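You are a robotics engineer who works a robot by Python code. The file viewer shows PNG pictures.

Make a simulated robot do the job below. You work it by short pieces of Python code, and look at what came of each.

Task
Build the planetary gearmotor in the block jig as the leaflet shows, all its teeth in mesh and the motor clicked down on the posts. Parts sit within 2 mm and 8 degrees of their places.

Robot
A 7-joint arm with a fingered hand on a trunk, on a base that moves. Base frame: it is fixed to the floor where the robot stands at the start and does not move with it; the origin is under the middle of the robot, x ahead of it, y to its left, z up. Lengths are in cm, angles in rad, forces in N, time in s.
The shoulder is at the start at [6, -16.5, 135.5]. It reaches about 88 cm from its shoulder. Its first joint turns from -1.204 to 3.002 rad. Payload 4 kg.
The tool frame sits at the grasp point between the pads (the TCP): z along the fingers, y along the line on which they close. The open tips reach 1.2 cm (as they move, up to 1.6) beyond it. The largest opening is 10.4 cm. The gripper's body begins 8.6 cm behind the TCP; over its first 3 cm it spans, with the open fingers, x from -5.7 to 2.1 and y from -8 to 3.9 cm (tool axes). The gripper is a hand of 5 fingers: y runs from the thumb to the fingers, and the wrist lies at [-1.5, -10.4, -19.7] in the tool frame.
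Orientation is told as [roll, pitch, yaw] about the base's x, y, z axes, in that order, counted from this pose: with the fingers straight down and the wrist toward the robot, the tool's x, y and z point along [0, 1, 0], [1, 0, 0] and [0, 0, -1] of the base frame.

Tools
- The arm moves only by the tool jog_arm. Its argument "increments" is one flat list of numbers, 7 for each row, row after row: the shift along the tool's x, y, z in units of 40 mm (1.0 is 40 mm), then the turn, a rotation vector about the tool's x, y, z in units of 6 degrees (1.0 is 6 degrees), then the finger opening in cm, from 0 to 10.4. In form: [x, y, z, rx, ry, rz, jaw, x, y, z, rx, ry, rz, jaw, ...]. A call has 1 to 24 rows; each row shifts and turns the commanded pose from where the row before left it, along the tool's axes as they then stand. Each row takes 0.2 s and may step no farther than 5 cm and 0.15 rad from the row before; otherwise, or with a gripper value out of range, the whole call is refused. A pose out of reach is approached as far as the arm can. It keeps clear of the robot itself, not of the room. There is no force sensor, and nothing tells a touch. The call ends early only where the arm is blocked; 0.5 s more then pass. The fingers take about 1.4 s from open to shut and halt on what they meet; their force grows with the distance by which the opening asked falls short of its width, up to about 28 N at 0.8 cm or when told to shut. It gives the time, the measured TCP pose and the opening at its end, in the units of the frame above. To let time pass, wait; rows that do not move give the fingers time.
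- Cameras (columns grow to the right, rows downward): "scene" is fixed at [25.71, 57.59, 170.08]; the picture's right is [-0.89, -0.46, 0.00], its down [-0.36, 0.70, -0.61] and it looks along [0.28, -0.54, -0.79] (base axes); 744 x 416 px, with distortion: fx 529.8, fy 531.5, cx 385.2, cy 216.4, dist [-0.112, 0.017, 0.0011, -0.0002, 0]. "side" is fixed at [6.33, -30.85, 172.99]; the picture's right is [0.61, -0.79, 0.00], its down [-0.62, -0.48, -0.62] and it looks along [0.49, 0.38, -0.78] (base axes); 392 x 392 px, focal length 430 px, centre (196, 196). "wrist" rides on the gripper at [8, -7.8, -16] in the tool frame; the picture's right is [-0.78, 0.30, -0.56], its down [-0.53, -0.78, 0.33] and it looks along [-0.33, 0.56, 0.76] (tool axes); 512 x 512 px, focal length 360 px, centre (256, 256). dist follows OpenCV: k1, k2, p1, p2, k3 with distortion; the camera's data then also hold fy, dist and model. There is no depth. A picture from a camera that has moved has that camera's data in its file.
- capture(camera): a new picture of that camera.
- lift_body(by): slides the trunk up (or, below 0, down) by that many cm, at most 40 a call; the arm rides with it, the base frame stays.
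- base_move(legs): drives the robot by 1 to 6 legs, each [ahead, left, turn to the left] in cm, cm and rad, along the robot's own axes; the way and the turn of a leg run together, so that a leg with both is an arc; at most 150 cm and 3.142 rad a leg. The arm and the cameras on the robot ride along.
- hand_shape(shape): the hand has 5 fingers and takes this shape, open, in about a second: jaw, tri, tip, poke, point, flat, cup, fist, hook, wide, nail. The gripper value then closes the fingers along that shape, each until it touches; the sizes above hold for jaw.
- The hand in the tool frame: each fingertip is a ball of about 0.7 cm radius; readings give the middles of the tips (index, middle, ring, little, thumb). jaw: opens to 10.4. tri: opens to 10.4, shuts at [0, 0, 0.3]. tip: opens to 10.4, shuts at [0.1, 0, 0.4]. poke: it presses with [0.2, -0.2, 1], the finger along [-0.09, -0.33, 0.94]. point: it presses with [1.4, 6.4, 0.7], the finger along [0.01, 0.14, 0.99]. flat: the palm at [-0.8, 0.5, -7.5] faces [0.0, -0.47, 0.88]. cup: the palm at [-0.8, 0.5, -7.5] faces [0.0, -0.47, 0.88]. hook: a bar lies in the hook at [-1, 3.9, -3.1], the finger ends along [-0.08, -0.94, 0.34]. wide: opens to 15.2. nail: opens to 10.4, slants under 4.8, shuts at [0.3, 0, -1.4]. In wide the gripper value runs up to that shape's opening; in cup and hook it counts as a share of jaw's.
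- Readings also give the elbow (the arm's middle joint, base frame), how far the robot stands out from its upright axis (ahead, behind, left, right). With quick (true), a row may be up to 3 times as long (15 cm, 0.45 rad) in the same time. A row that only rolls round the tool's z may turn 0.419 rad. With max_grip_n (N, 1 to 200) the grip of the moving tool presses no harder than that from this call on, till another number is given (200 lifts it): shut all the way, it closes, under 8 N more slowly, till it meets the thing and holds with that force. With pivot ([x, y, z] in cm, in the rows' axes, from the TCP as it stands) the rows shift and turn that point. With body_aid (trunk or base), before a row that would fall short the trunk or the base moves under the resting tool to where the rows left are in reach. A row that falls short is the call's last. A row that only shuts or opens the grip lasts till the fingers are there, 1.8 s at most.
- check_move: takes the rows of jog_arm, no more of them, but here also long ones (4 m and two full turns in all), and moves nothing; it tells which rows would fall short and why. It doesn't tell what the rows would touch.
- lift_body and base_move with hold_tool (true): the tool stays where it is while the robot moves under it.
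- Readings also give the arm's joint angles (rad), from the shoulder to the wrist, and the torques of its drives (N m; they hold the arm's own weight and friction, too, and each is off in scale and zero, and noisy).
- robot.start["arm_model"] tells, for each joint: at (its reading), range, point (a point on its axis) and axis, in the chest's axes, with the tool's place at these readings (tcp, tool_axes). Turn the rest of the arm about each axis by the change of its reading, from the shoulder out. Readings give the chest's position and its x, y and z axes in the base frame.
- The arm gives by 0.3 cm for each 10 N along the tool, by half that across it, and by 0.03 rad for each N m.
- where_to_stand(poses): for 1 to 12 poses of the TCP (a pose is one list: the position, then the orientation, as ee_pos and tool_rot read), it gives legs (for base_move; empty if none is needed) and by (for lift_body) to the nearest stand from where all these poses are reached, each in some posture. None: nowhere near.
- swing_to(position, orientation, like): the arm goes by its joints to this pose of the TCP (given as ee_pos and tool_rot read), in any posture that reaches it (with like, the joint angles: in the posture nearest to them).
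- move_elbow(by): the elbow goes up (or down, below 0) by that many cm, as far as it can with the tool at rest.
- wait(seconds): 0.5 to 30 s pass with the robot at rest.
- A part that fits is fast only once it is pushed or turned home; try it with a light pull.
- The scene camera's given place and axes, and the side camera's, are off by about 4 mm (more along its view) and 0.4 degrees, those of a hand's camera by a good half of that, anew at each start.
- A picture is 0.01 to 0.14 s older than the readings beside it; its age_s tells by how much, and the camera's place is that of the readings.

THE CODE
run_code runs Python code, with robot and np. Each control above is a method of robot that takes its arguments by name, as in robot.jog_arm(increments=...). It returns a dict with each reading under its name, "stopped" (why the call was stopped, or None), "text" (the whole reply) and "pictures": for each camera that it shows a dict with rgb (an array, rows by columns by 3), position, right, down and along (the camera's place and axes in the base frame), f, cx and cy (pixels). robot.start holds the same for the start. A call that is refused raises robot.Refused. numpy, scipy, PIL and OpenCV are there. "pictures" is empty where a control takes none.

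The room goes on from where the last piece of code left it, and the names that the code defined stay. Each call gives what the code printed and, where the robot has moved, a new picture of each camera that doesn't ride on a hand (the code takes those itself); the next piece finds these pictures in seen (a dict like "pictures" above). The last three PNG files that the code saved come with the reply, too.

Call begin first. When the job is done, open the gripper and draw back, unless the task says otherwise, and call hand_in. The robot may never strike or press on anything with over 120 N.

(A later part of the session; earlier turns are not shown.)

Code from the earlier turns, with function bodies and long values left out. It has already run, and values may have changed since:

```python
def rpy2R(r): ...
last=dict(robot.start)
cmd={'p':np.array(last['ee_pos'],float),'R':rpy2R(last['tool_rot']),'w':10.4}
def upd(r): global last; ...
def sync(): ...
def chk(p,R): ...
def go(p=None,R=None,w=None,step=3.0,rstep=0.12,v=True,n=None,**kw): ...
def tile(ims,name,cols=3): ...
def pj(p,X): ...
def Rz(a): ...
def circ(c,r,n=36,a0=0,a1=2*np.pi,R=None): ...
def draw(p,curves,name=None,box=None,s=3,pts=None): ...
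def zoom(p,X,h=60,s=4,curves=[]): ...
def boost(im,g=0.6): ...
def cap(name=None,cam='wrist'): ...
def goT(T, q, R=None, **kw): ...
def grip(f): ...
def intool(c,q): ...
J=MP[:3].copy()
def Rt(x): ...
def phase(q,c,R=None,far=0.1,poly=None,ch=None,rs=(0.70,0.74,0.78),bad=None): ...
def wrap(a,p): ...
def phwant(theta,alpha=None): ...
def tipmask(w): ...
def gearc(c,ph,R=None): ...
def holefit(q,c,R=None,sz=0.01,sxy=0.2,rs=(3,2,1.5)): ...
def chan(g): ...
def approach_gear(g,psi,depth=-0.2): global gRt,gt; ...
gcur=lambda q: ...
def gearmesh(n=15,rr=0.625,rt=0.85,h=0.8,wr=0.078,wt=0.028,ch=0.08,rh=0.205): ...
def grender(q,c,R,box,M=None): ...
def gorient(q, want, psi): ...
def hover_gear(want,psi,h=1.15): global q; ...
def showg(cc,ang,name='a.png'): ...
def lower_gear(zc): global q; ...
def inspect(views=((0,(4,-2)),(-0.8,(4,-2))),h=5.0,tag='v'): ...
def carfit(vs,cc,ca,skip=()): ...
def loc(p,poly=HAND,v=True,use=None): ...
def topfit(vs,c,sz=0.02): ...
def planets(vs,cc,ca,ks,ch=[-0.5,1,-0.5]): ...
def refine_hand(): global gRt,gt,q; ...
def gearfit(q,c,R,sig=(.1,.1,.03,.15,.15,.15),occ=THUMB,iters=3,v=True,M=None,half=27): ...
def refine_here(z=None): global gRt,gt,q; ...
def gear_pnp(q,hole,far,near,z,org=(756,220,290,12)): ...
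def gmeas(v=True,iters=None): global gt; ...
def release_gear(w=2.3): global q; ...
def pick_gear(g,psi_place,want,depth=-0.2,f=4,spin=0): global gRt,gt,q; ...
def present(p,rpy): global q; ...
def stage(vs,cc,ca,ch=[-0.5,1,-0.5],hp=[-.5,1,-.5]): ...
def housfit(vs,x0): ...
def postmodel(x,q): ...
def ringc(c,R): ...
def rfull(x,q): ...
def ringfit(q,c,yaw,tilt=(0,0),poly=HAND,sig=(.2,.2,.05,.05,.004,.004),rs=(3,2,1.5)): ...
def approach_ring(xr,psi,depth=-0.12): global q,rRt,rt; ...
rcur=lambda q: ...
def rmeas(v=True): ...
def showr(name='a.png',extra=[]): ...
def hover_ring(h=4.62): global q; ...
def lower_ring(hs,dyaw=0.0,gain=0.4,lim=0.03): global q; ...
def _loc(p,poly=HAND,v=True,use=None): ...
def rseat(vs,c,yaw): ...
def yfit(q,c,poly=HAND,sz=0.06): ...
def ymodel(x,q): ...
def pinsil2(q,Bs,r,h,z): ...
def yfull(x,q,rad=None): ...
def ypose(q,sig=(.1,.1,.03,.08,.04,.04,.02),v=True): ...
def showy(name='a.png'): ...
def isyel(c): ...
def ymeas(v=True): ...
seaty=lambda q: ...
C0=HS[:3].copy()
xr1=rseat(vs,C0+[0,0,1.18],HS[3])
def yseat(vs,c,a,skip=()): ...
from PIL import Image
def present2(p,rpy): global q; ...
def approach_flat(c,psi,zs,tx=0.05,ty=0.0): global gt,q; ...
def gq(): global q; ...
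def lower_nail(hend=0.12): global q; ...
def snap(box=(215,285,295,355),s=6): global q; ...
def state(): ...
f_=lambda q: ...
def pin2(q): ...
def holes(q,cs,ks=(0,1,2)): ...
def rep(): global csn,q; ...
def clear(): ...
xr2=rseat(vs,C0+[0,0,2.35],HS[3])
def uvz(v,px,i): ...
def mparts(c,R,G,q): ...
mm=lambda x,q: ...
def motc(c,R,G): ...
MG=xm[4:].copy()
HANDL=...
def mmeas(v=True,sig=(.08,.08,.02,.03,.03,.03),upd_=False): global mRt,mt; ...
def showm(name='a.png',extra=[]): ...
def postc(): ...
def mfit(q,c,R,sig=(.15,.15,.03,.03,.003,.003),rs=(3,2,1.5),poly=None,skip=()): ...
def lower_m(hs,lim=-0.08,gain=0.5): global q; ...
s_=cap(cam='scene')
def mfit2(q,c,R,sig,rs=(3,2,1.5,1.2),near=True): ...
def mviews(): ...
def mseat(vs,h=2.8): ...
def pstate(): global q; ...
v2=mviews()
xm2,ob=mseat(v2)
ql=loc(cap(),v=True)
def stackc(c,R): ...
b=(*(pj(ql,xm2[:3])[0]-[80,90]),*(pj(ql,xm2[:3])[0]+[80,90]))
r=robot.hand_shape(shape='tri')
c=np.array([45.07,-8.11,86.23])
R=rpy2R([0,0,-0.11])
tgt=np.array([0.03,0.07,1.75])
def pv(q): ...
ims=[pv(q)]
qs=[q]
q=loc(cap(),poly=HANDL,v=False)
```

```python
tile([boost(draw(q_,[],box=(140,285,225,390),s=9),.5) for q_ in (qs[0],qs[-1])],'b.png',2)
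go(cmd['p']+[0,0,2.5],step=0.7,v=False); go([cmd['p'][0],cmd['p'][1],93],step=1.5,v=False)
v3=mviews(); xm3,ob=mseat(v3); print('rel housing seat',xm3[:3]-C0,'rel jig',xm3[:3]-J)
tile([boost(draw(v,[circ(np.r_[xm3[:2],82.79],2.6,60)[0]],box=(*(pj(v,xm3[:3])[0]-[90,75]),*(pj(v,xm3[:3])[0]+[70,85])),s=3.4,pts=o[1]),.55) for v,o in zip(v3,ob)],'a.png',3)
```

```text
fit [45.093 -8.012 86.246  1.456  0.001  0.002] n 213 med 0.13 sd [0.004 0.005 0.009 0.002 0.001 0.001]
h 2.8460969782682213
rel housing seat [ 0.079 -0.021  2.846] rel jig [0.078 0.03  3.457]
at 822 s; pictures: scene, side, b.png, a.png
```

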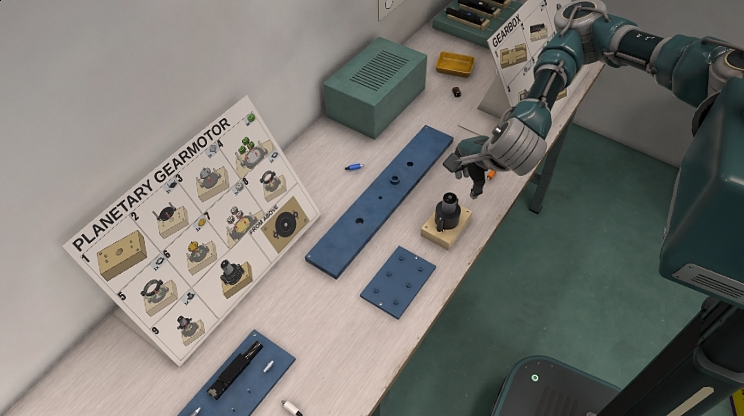

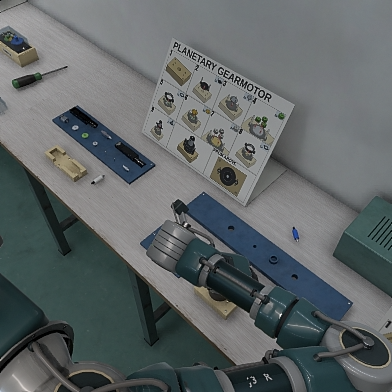

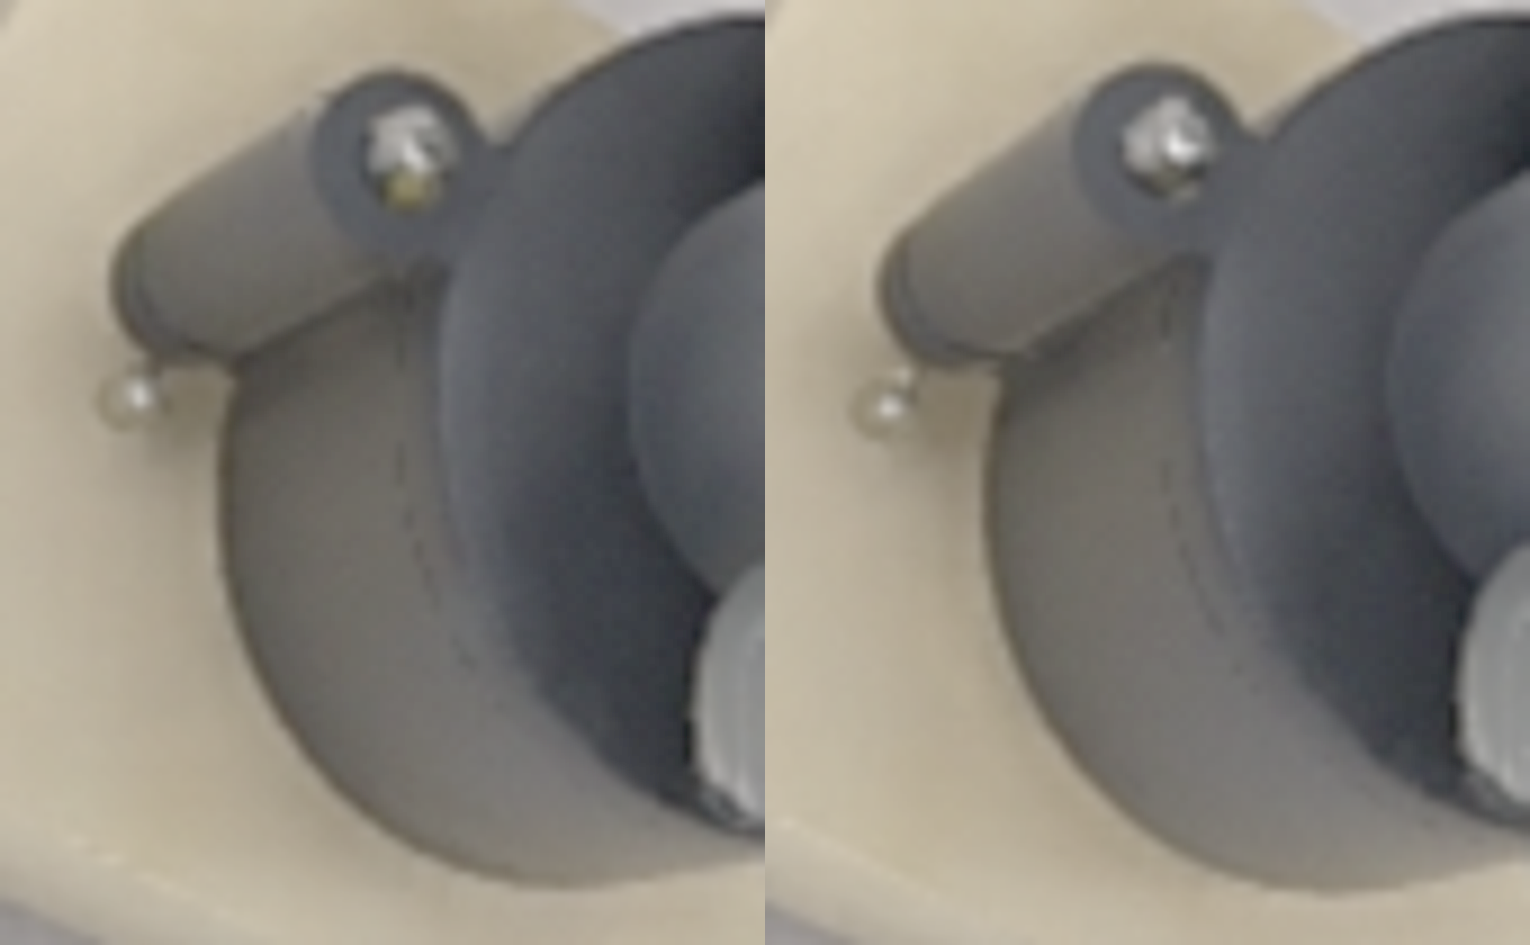

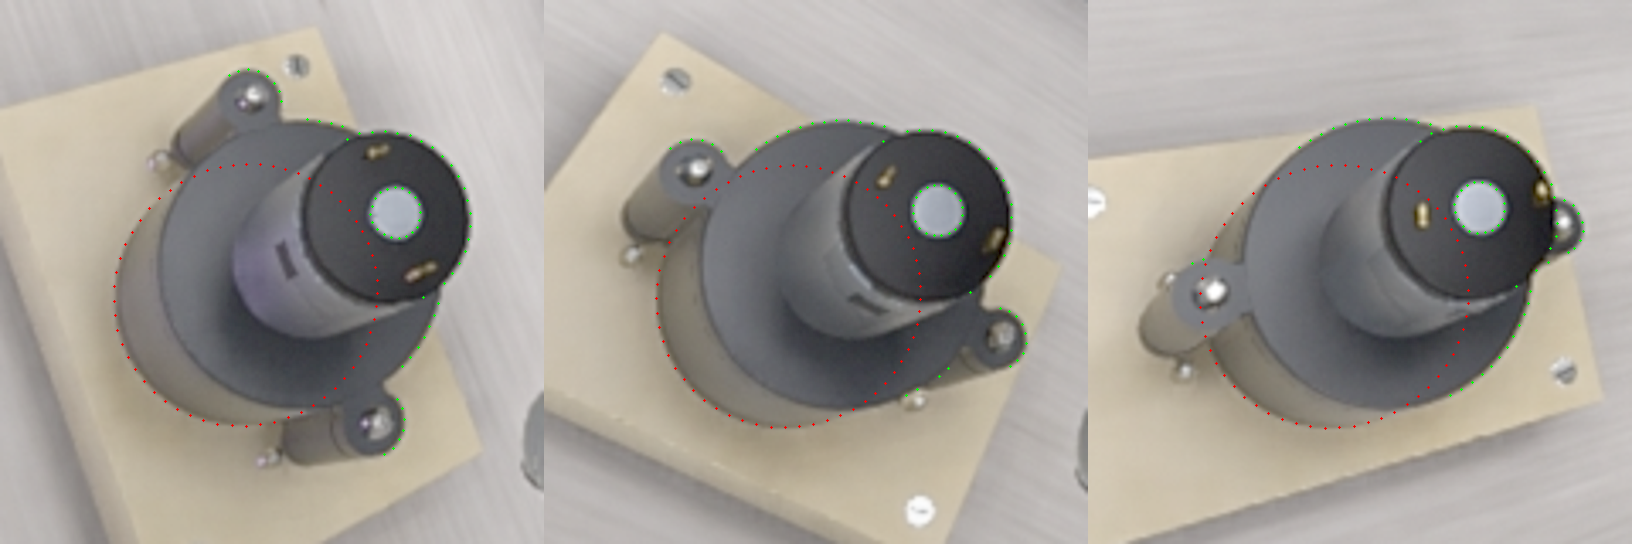

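```python
go([cmd['p'][0],cmd['p'][1],100],step=2,v=False); go([36,-14,108],[0,0,-0.2],w=9,v=False); clear(); upd(robot.wait(seconds=2))
s_=cap(cam='scene'); Image.fromarray(s_['rgb']).resize((1488,832),Image.LANCZOS).save('a.png')
q=loc(cap(),v=True); Image.fromarray(boost(zoom(q,xm3[:3],h=70,s=6,curves=[motc(xm3[:3],Rt(xm3[3:]),MG)]),.6)).save('b.png')
s0=robot.start['pictures']['scene']['rgb']; Image.fromarray(np.asarray(s0,np.uint8)).resize((1488,832),Image.LANCZOS).save('c.png')
```

```text
STOPPED time_s: 824.3
ee_pos: [38.99, -12.47, 103.94]
tool_rot: [-0.009, 0.0, -0.484]
width: 8.95
shape: tri
fingertips: [[0.93, 5.18, 0.4], [-0.78, 5.19, 0.34], [-2.55, -0.72, -5.51], [-3.8, -0.93, -6.22], [-0.14, -5.3, 0.33]]
joint angles: [1.707, 0.822, -1.817, 2.51, 0.976, -1.785, 2.147]
joint torques: [11.55, -0.93, 5.34, -0.53, -0.53, -0.54, 0.17]
elbow: [30.3, -39.92, 128.86]
out of reach, approached as far as the arm can: row 3 (row 3: joint 4 at its end (1 is at the shoulder); short by 0.9 cm and 0.052 rad)
joints allow a turn about the tool's z of: [0.873, 0.0]
trunk travel left (down, up): [-75.4, 15.6]
robot x, y, heading: [-0.05, 0.09, 0.001]
stands out: [45.6, 24.0, 24.0, 47.4]
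chest position: [0.33, -0.29, 126.17]
chest axes: [[1.0, 0.0, -0.0023], [0.0, 1.0, 0.0023], [0.0023, -0.0023, 1.0]]
Traceback (most recent call last):
  File "code166", line 1, in <module>
    go([cmd['p'][0],cmd['p'][1],100],step=2,v=False); go([36,-14,108],[0,0,-0.2],w=9,v=False); clear(); upd(robot.wait(seconds=2))
                                                      ~~^^^^^^^^^^^^^^^^^^^^^^^^^^^^^^^^^^^^^
  File "code7", line 8, in go
    print('STOPPED',r['text']); sync(); cmd['w']=w; raise RuntimeError('move stopped')
                                                    ^^^^^^^^^^^^^^^^^^^^^^^^^^^^^^^^^^
RuntimeError: move stopped
at 824 s; pictures: scene, side
```

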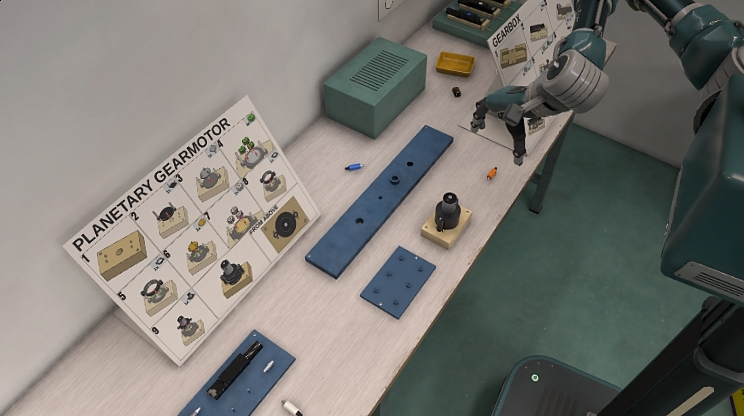

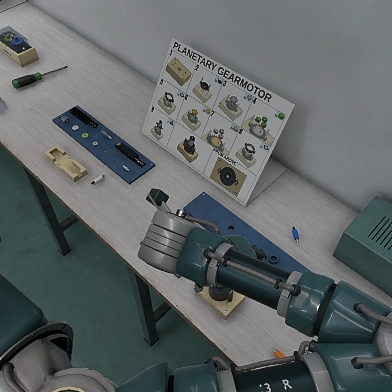

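```python
r=robot.lift_body(by=10); upd(r); sync(); print(r['stopped'],last['ee_pos'],last['width']); upd(robot.wait(seconds=2))
s_=cap(cam='scene'); Image.fromarray(s_['rgb']).resize((1488,832),Image.LANCZOS).save('a.png')
q=loc(cap(),v=True); Image.fromarray(boost(zoom(q,xm3[:3],h=60,s=7,curves=[motc(xm3[:3],Rt(xm3[3:]),MG)]),.6)).save('b.png')
s0=robot.start['pictures']['scene']['rgb']; Image.fromarray(np.asarray(s0,np.uint8)).resize((1488,832),Image.LANCZOS).save('c.png')
```

```text
None [39.0, -12.55, 113.87] 8.95
loc n 164 T [ 39.02  -12.524 114.017] rpy [-0.008  0.001 -0.487] T-cmd [0.02  0.026 0.147] sd [0.047 0.042 0.044]
at 828 s; pictures: scene, side, a.png, b.png, c.png
```

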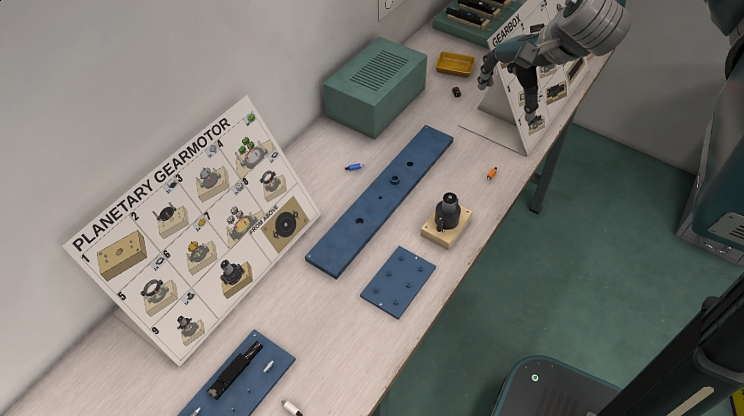

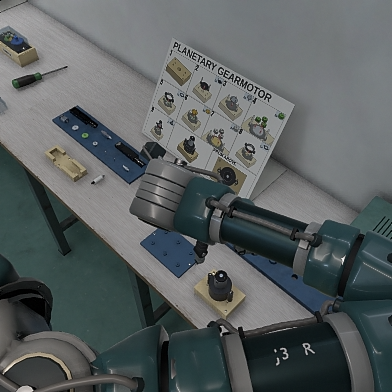

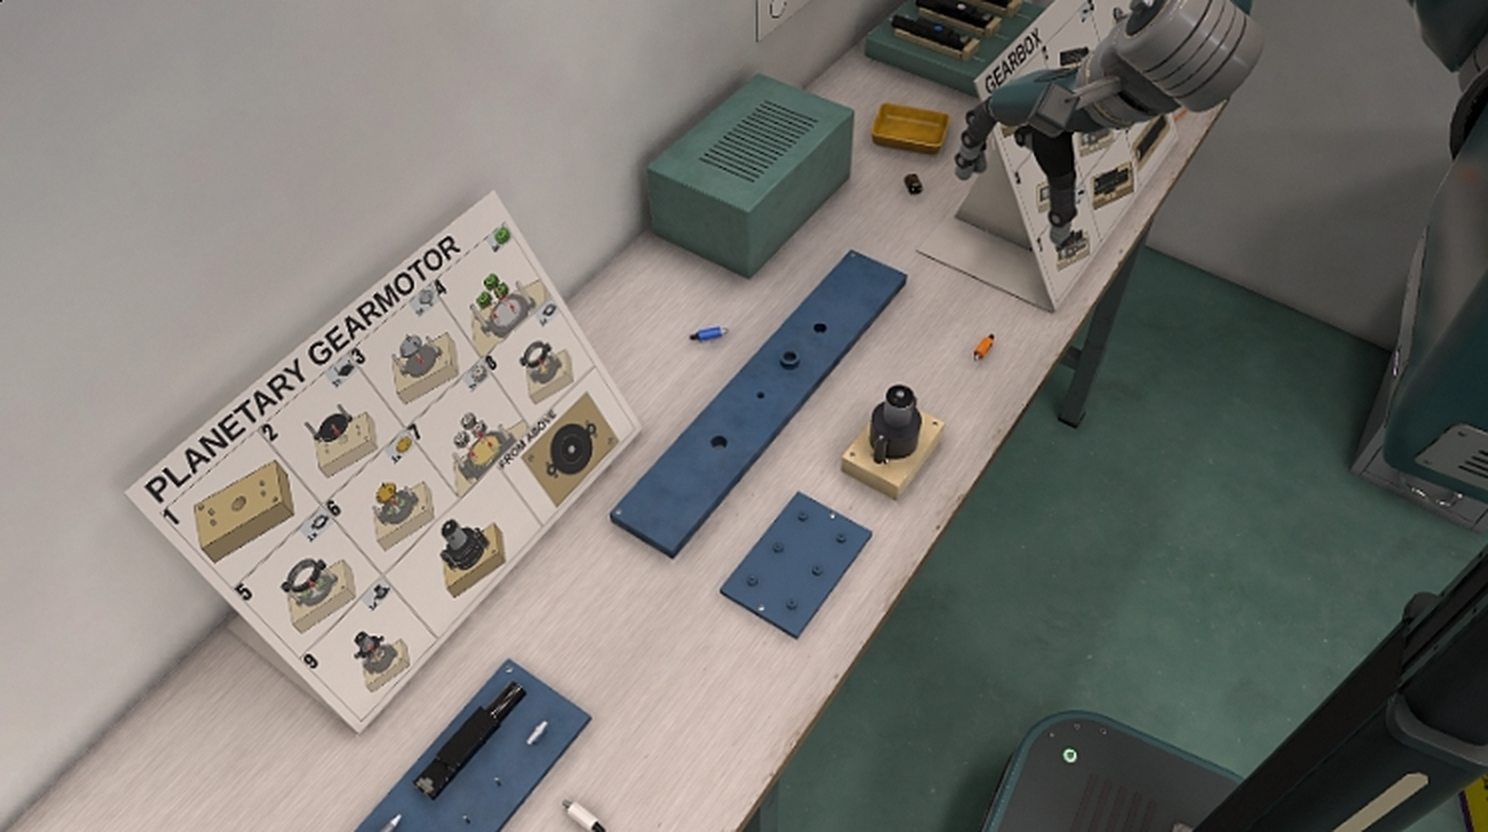

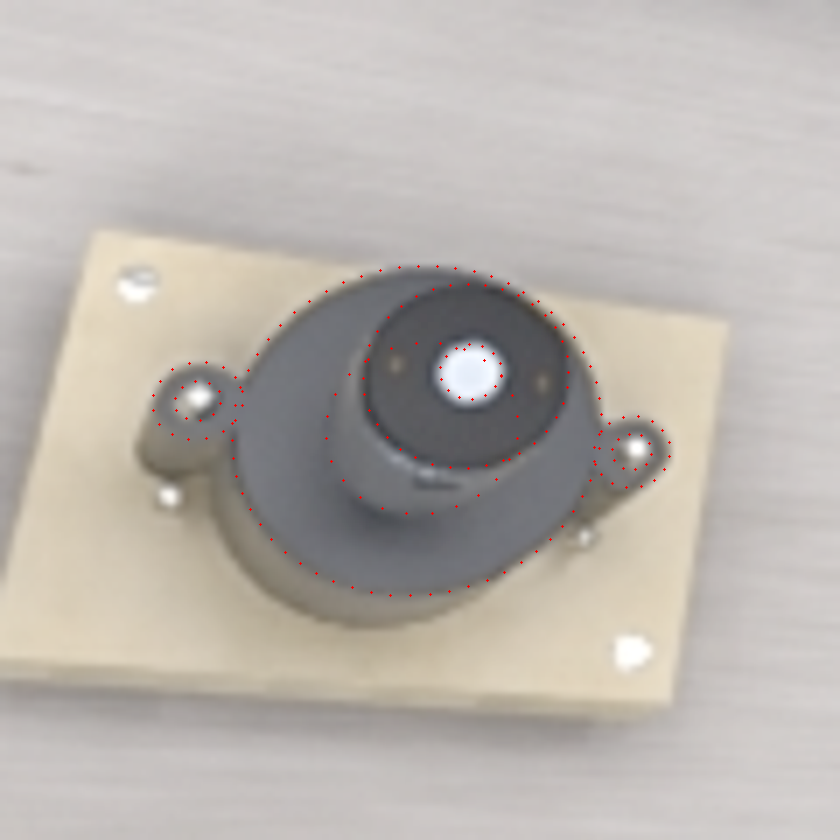

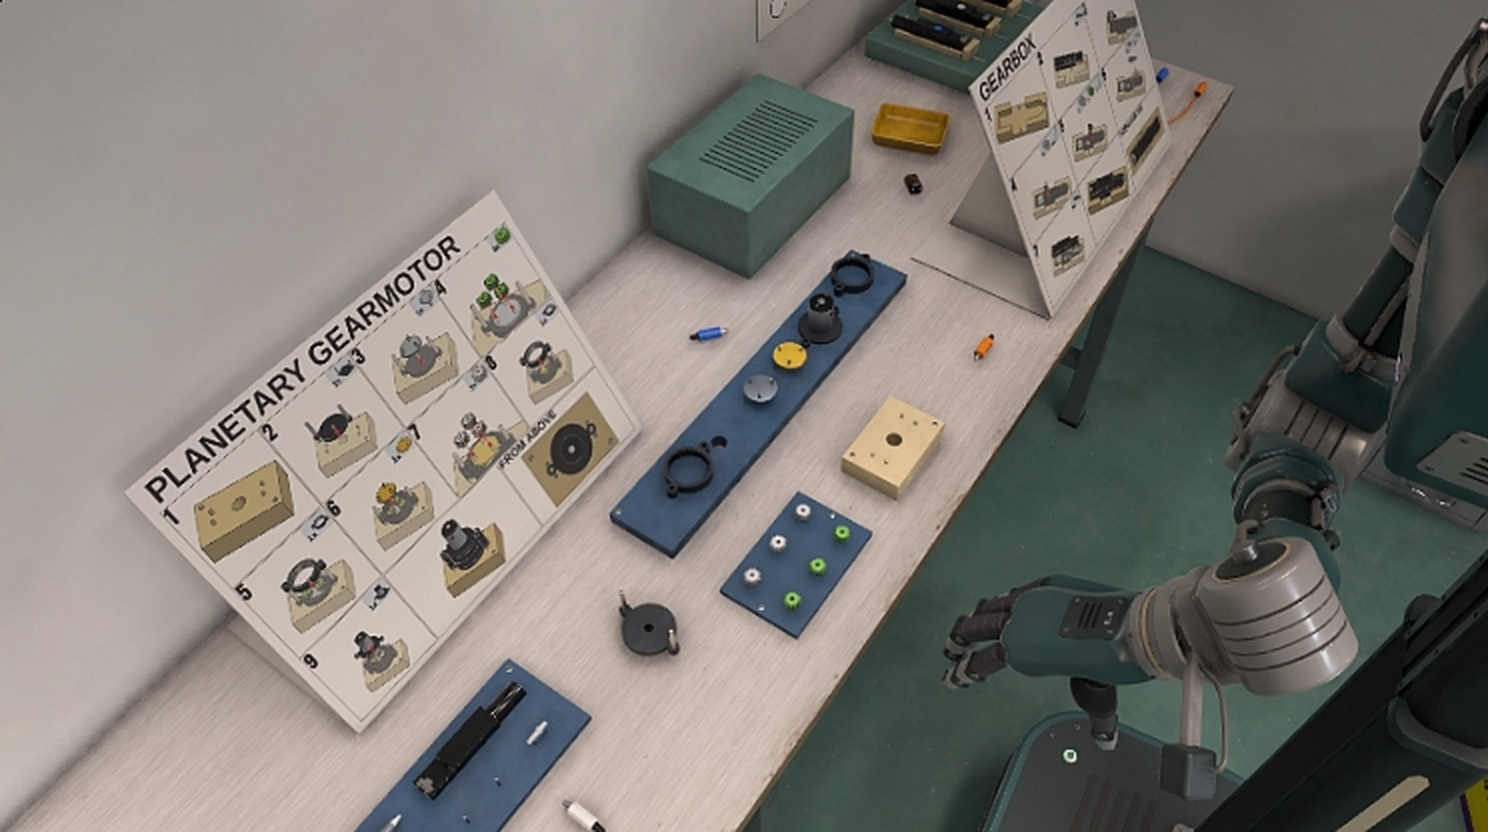

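Request:
hand_in()

```text
Handed in.
```

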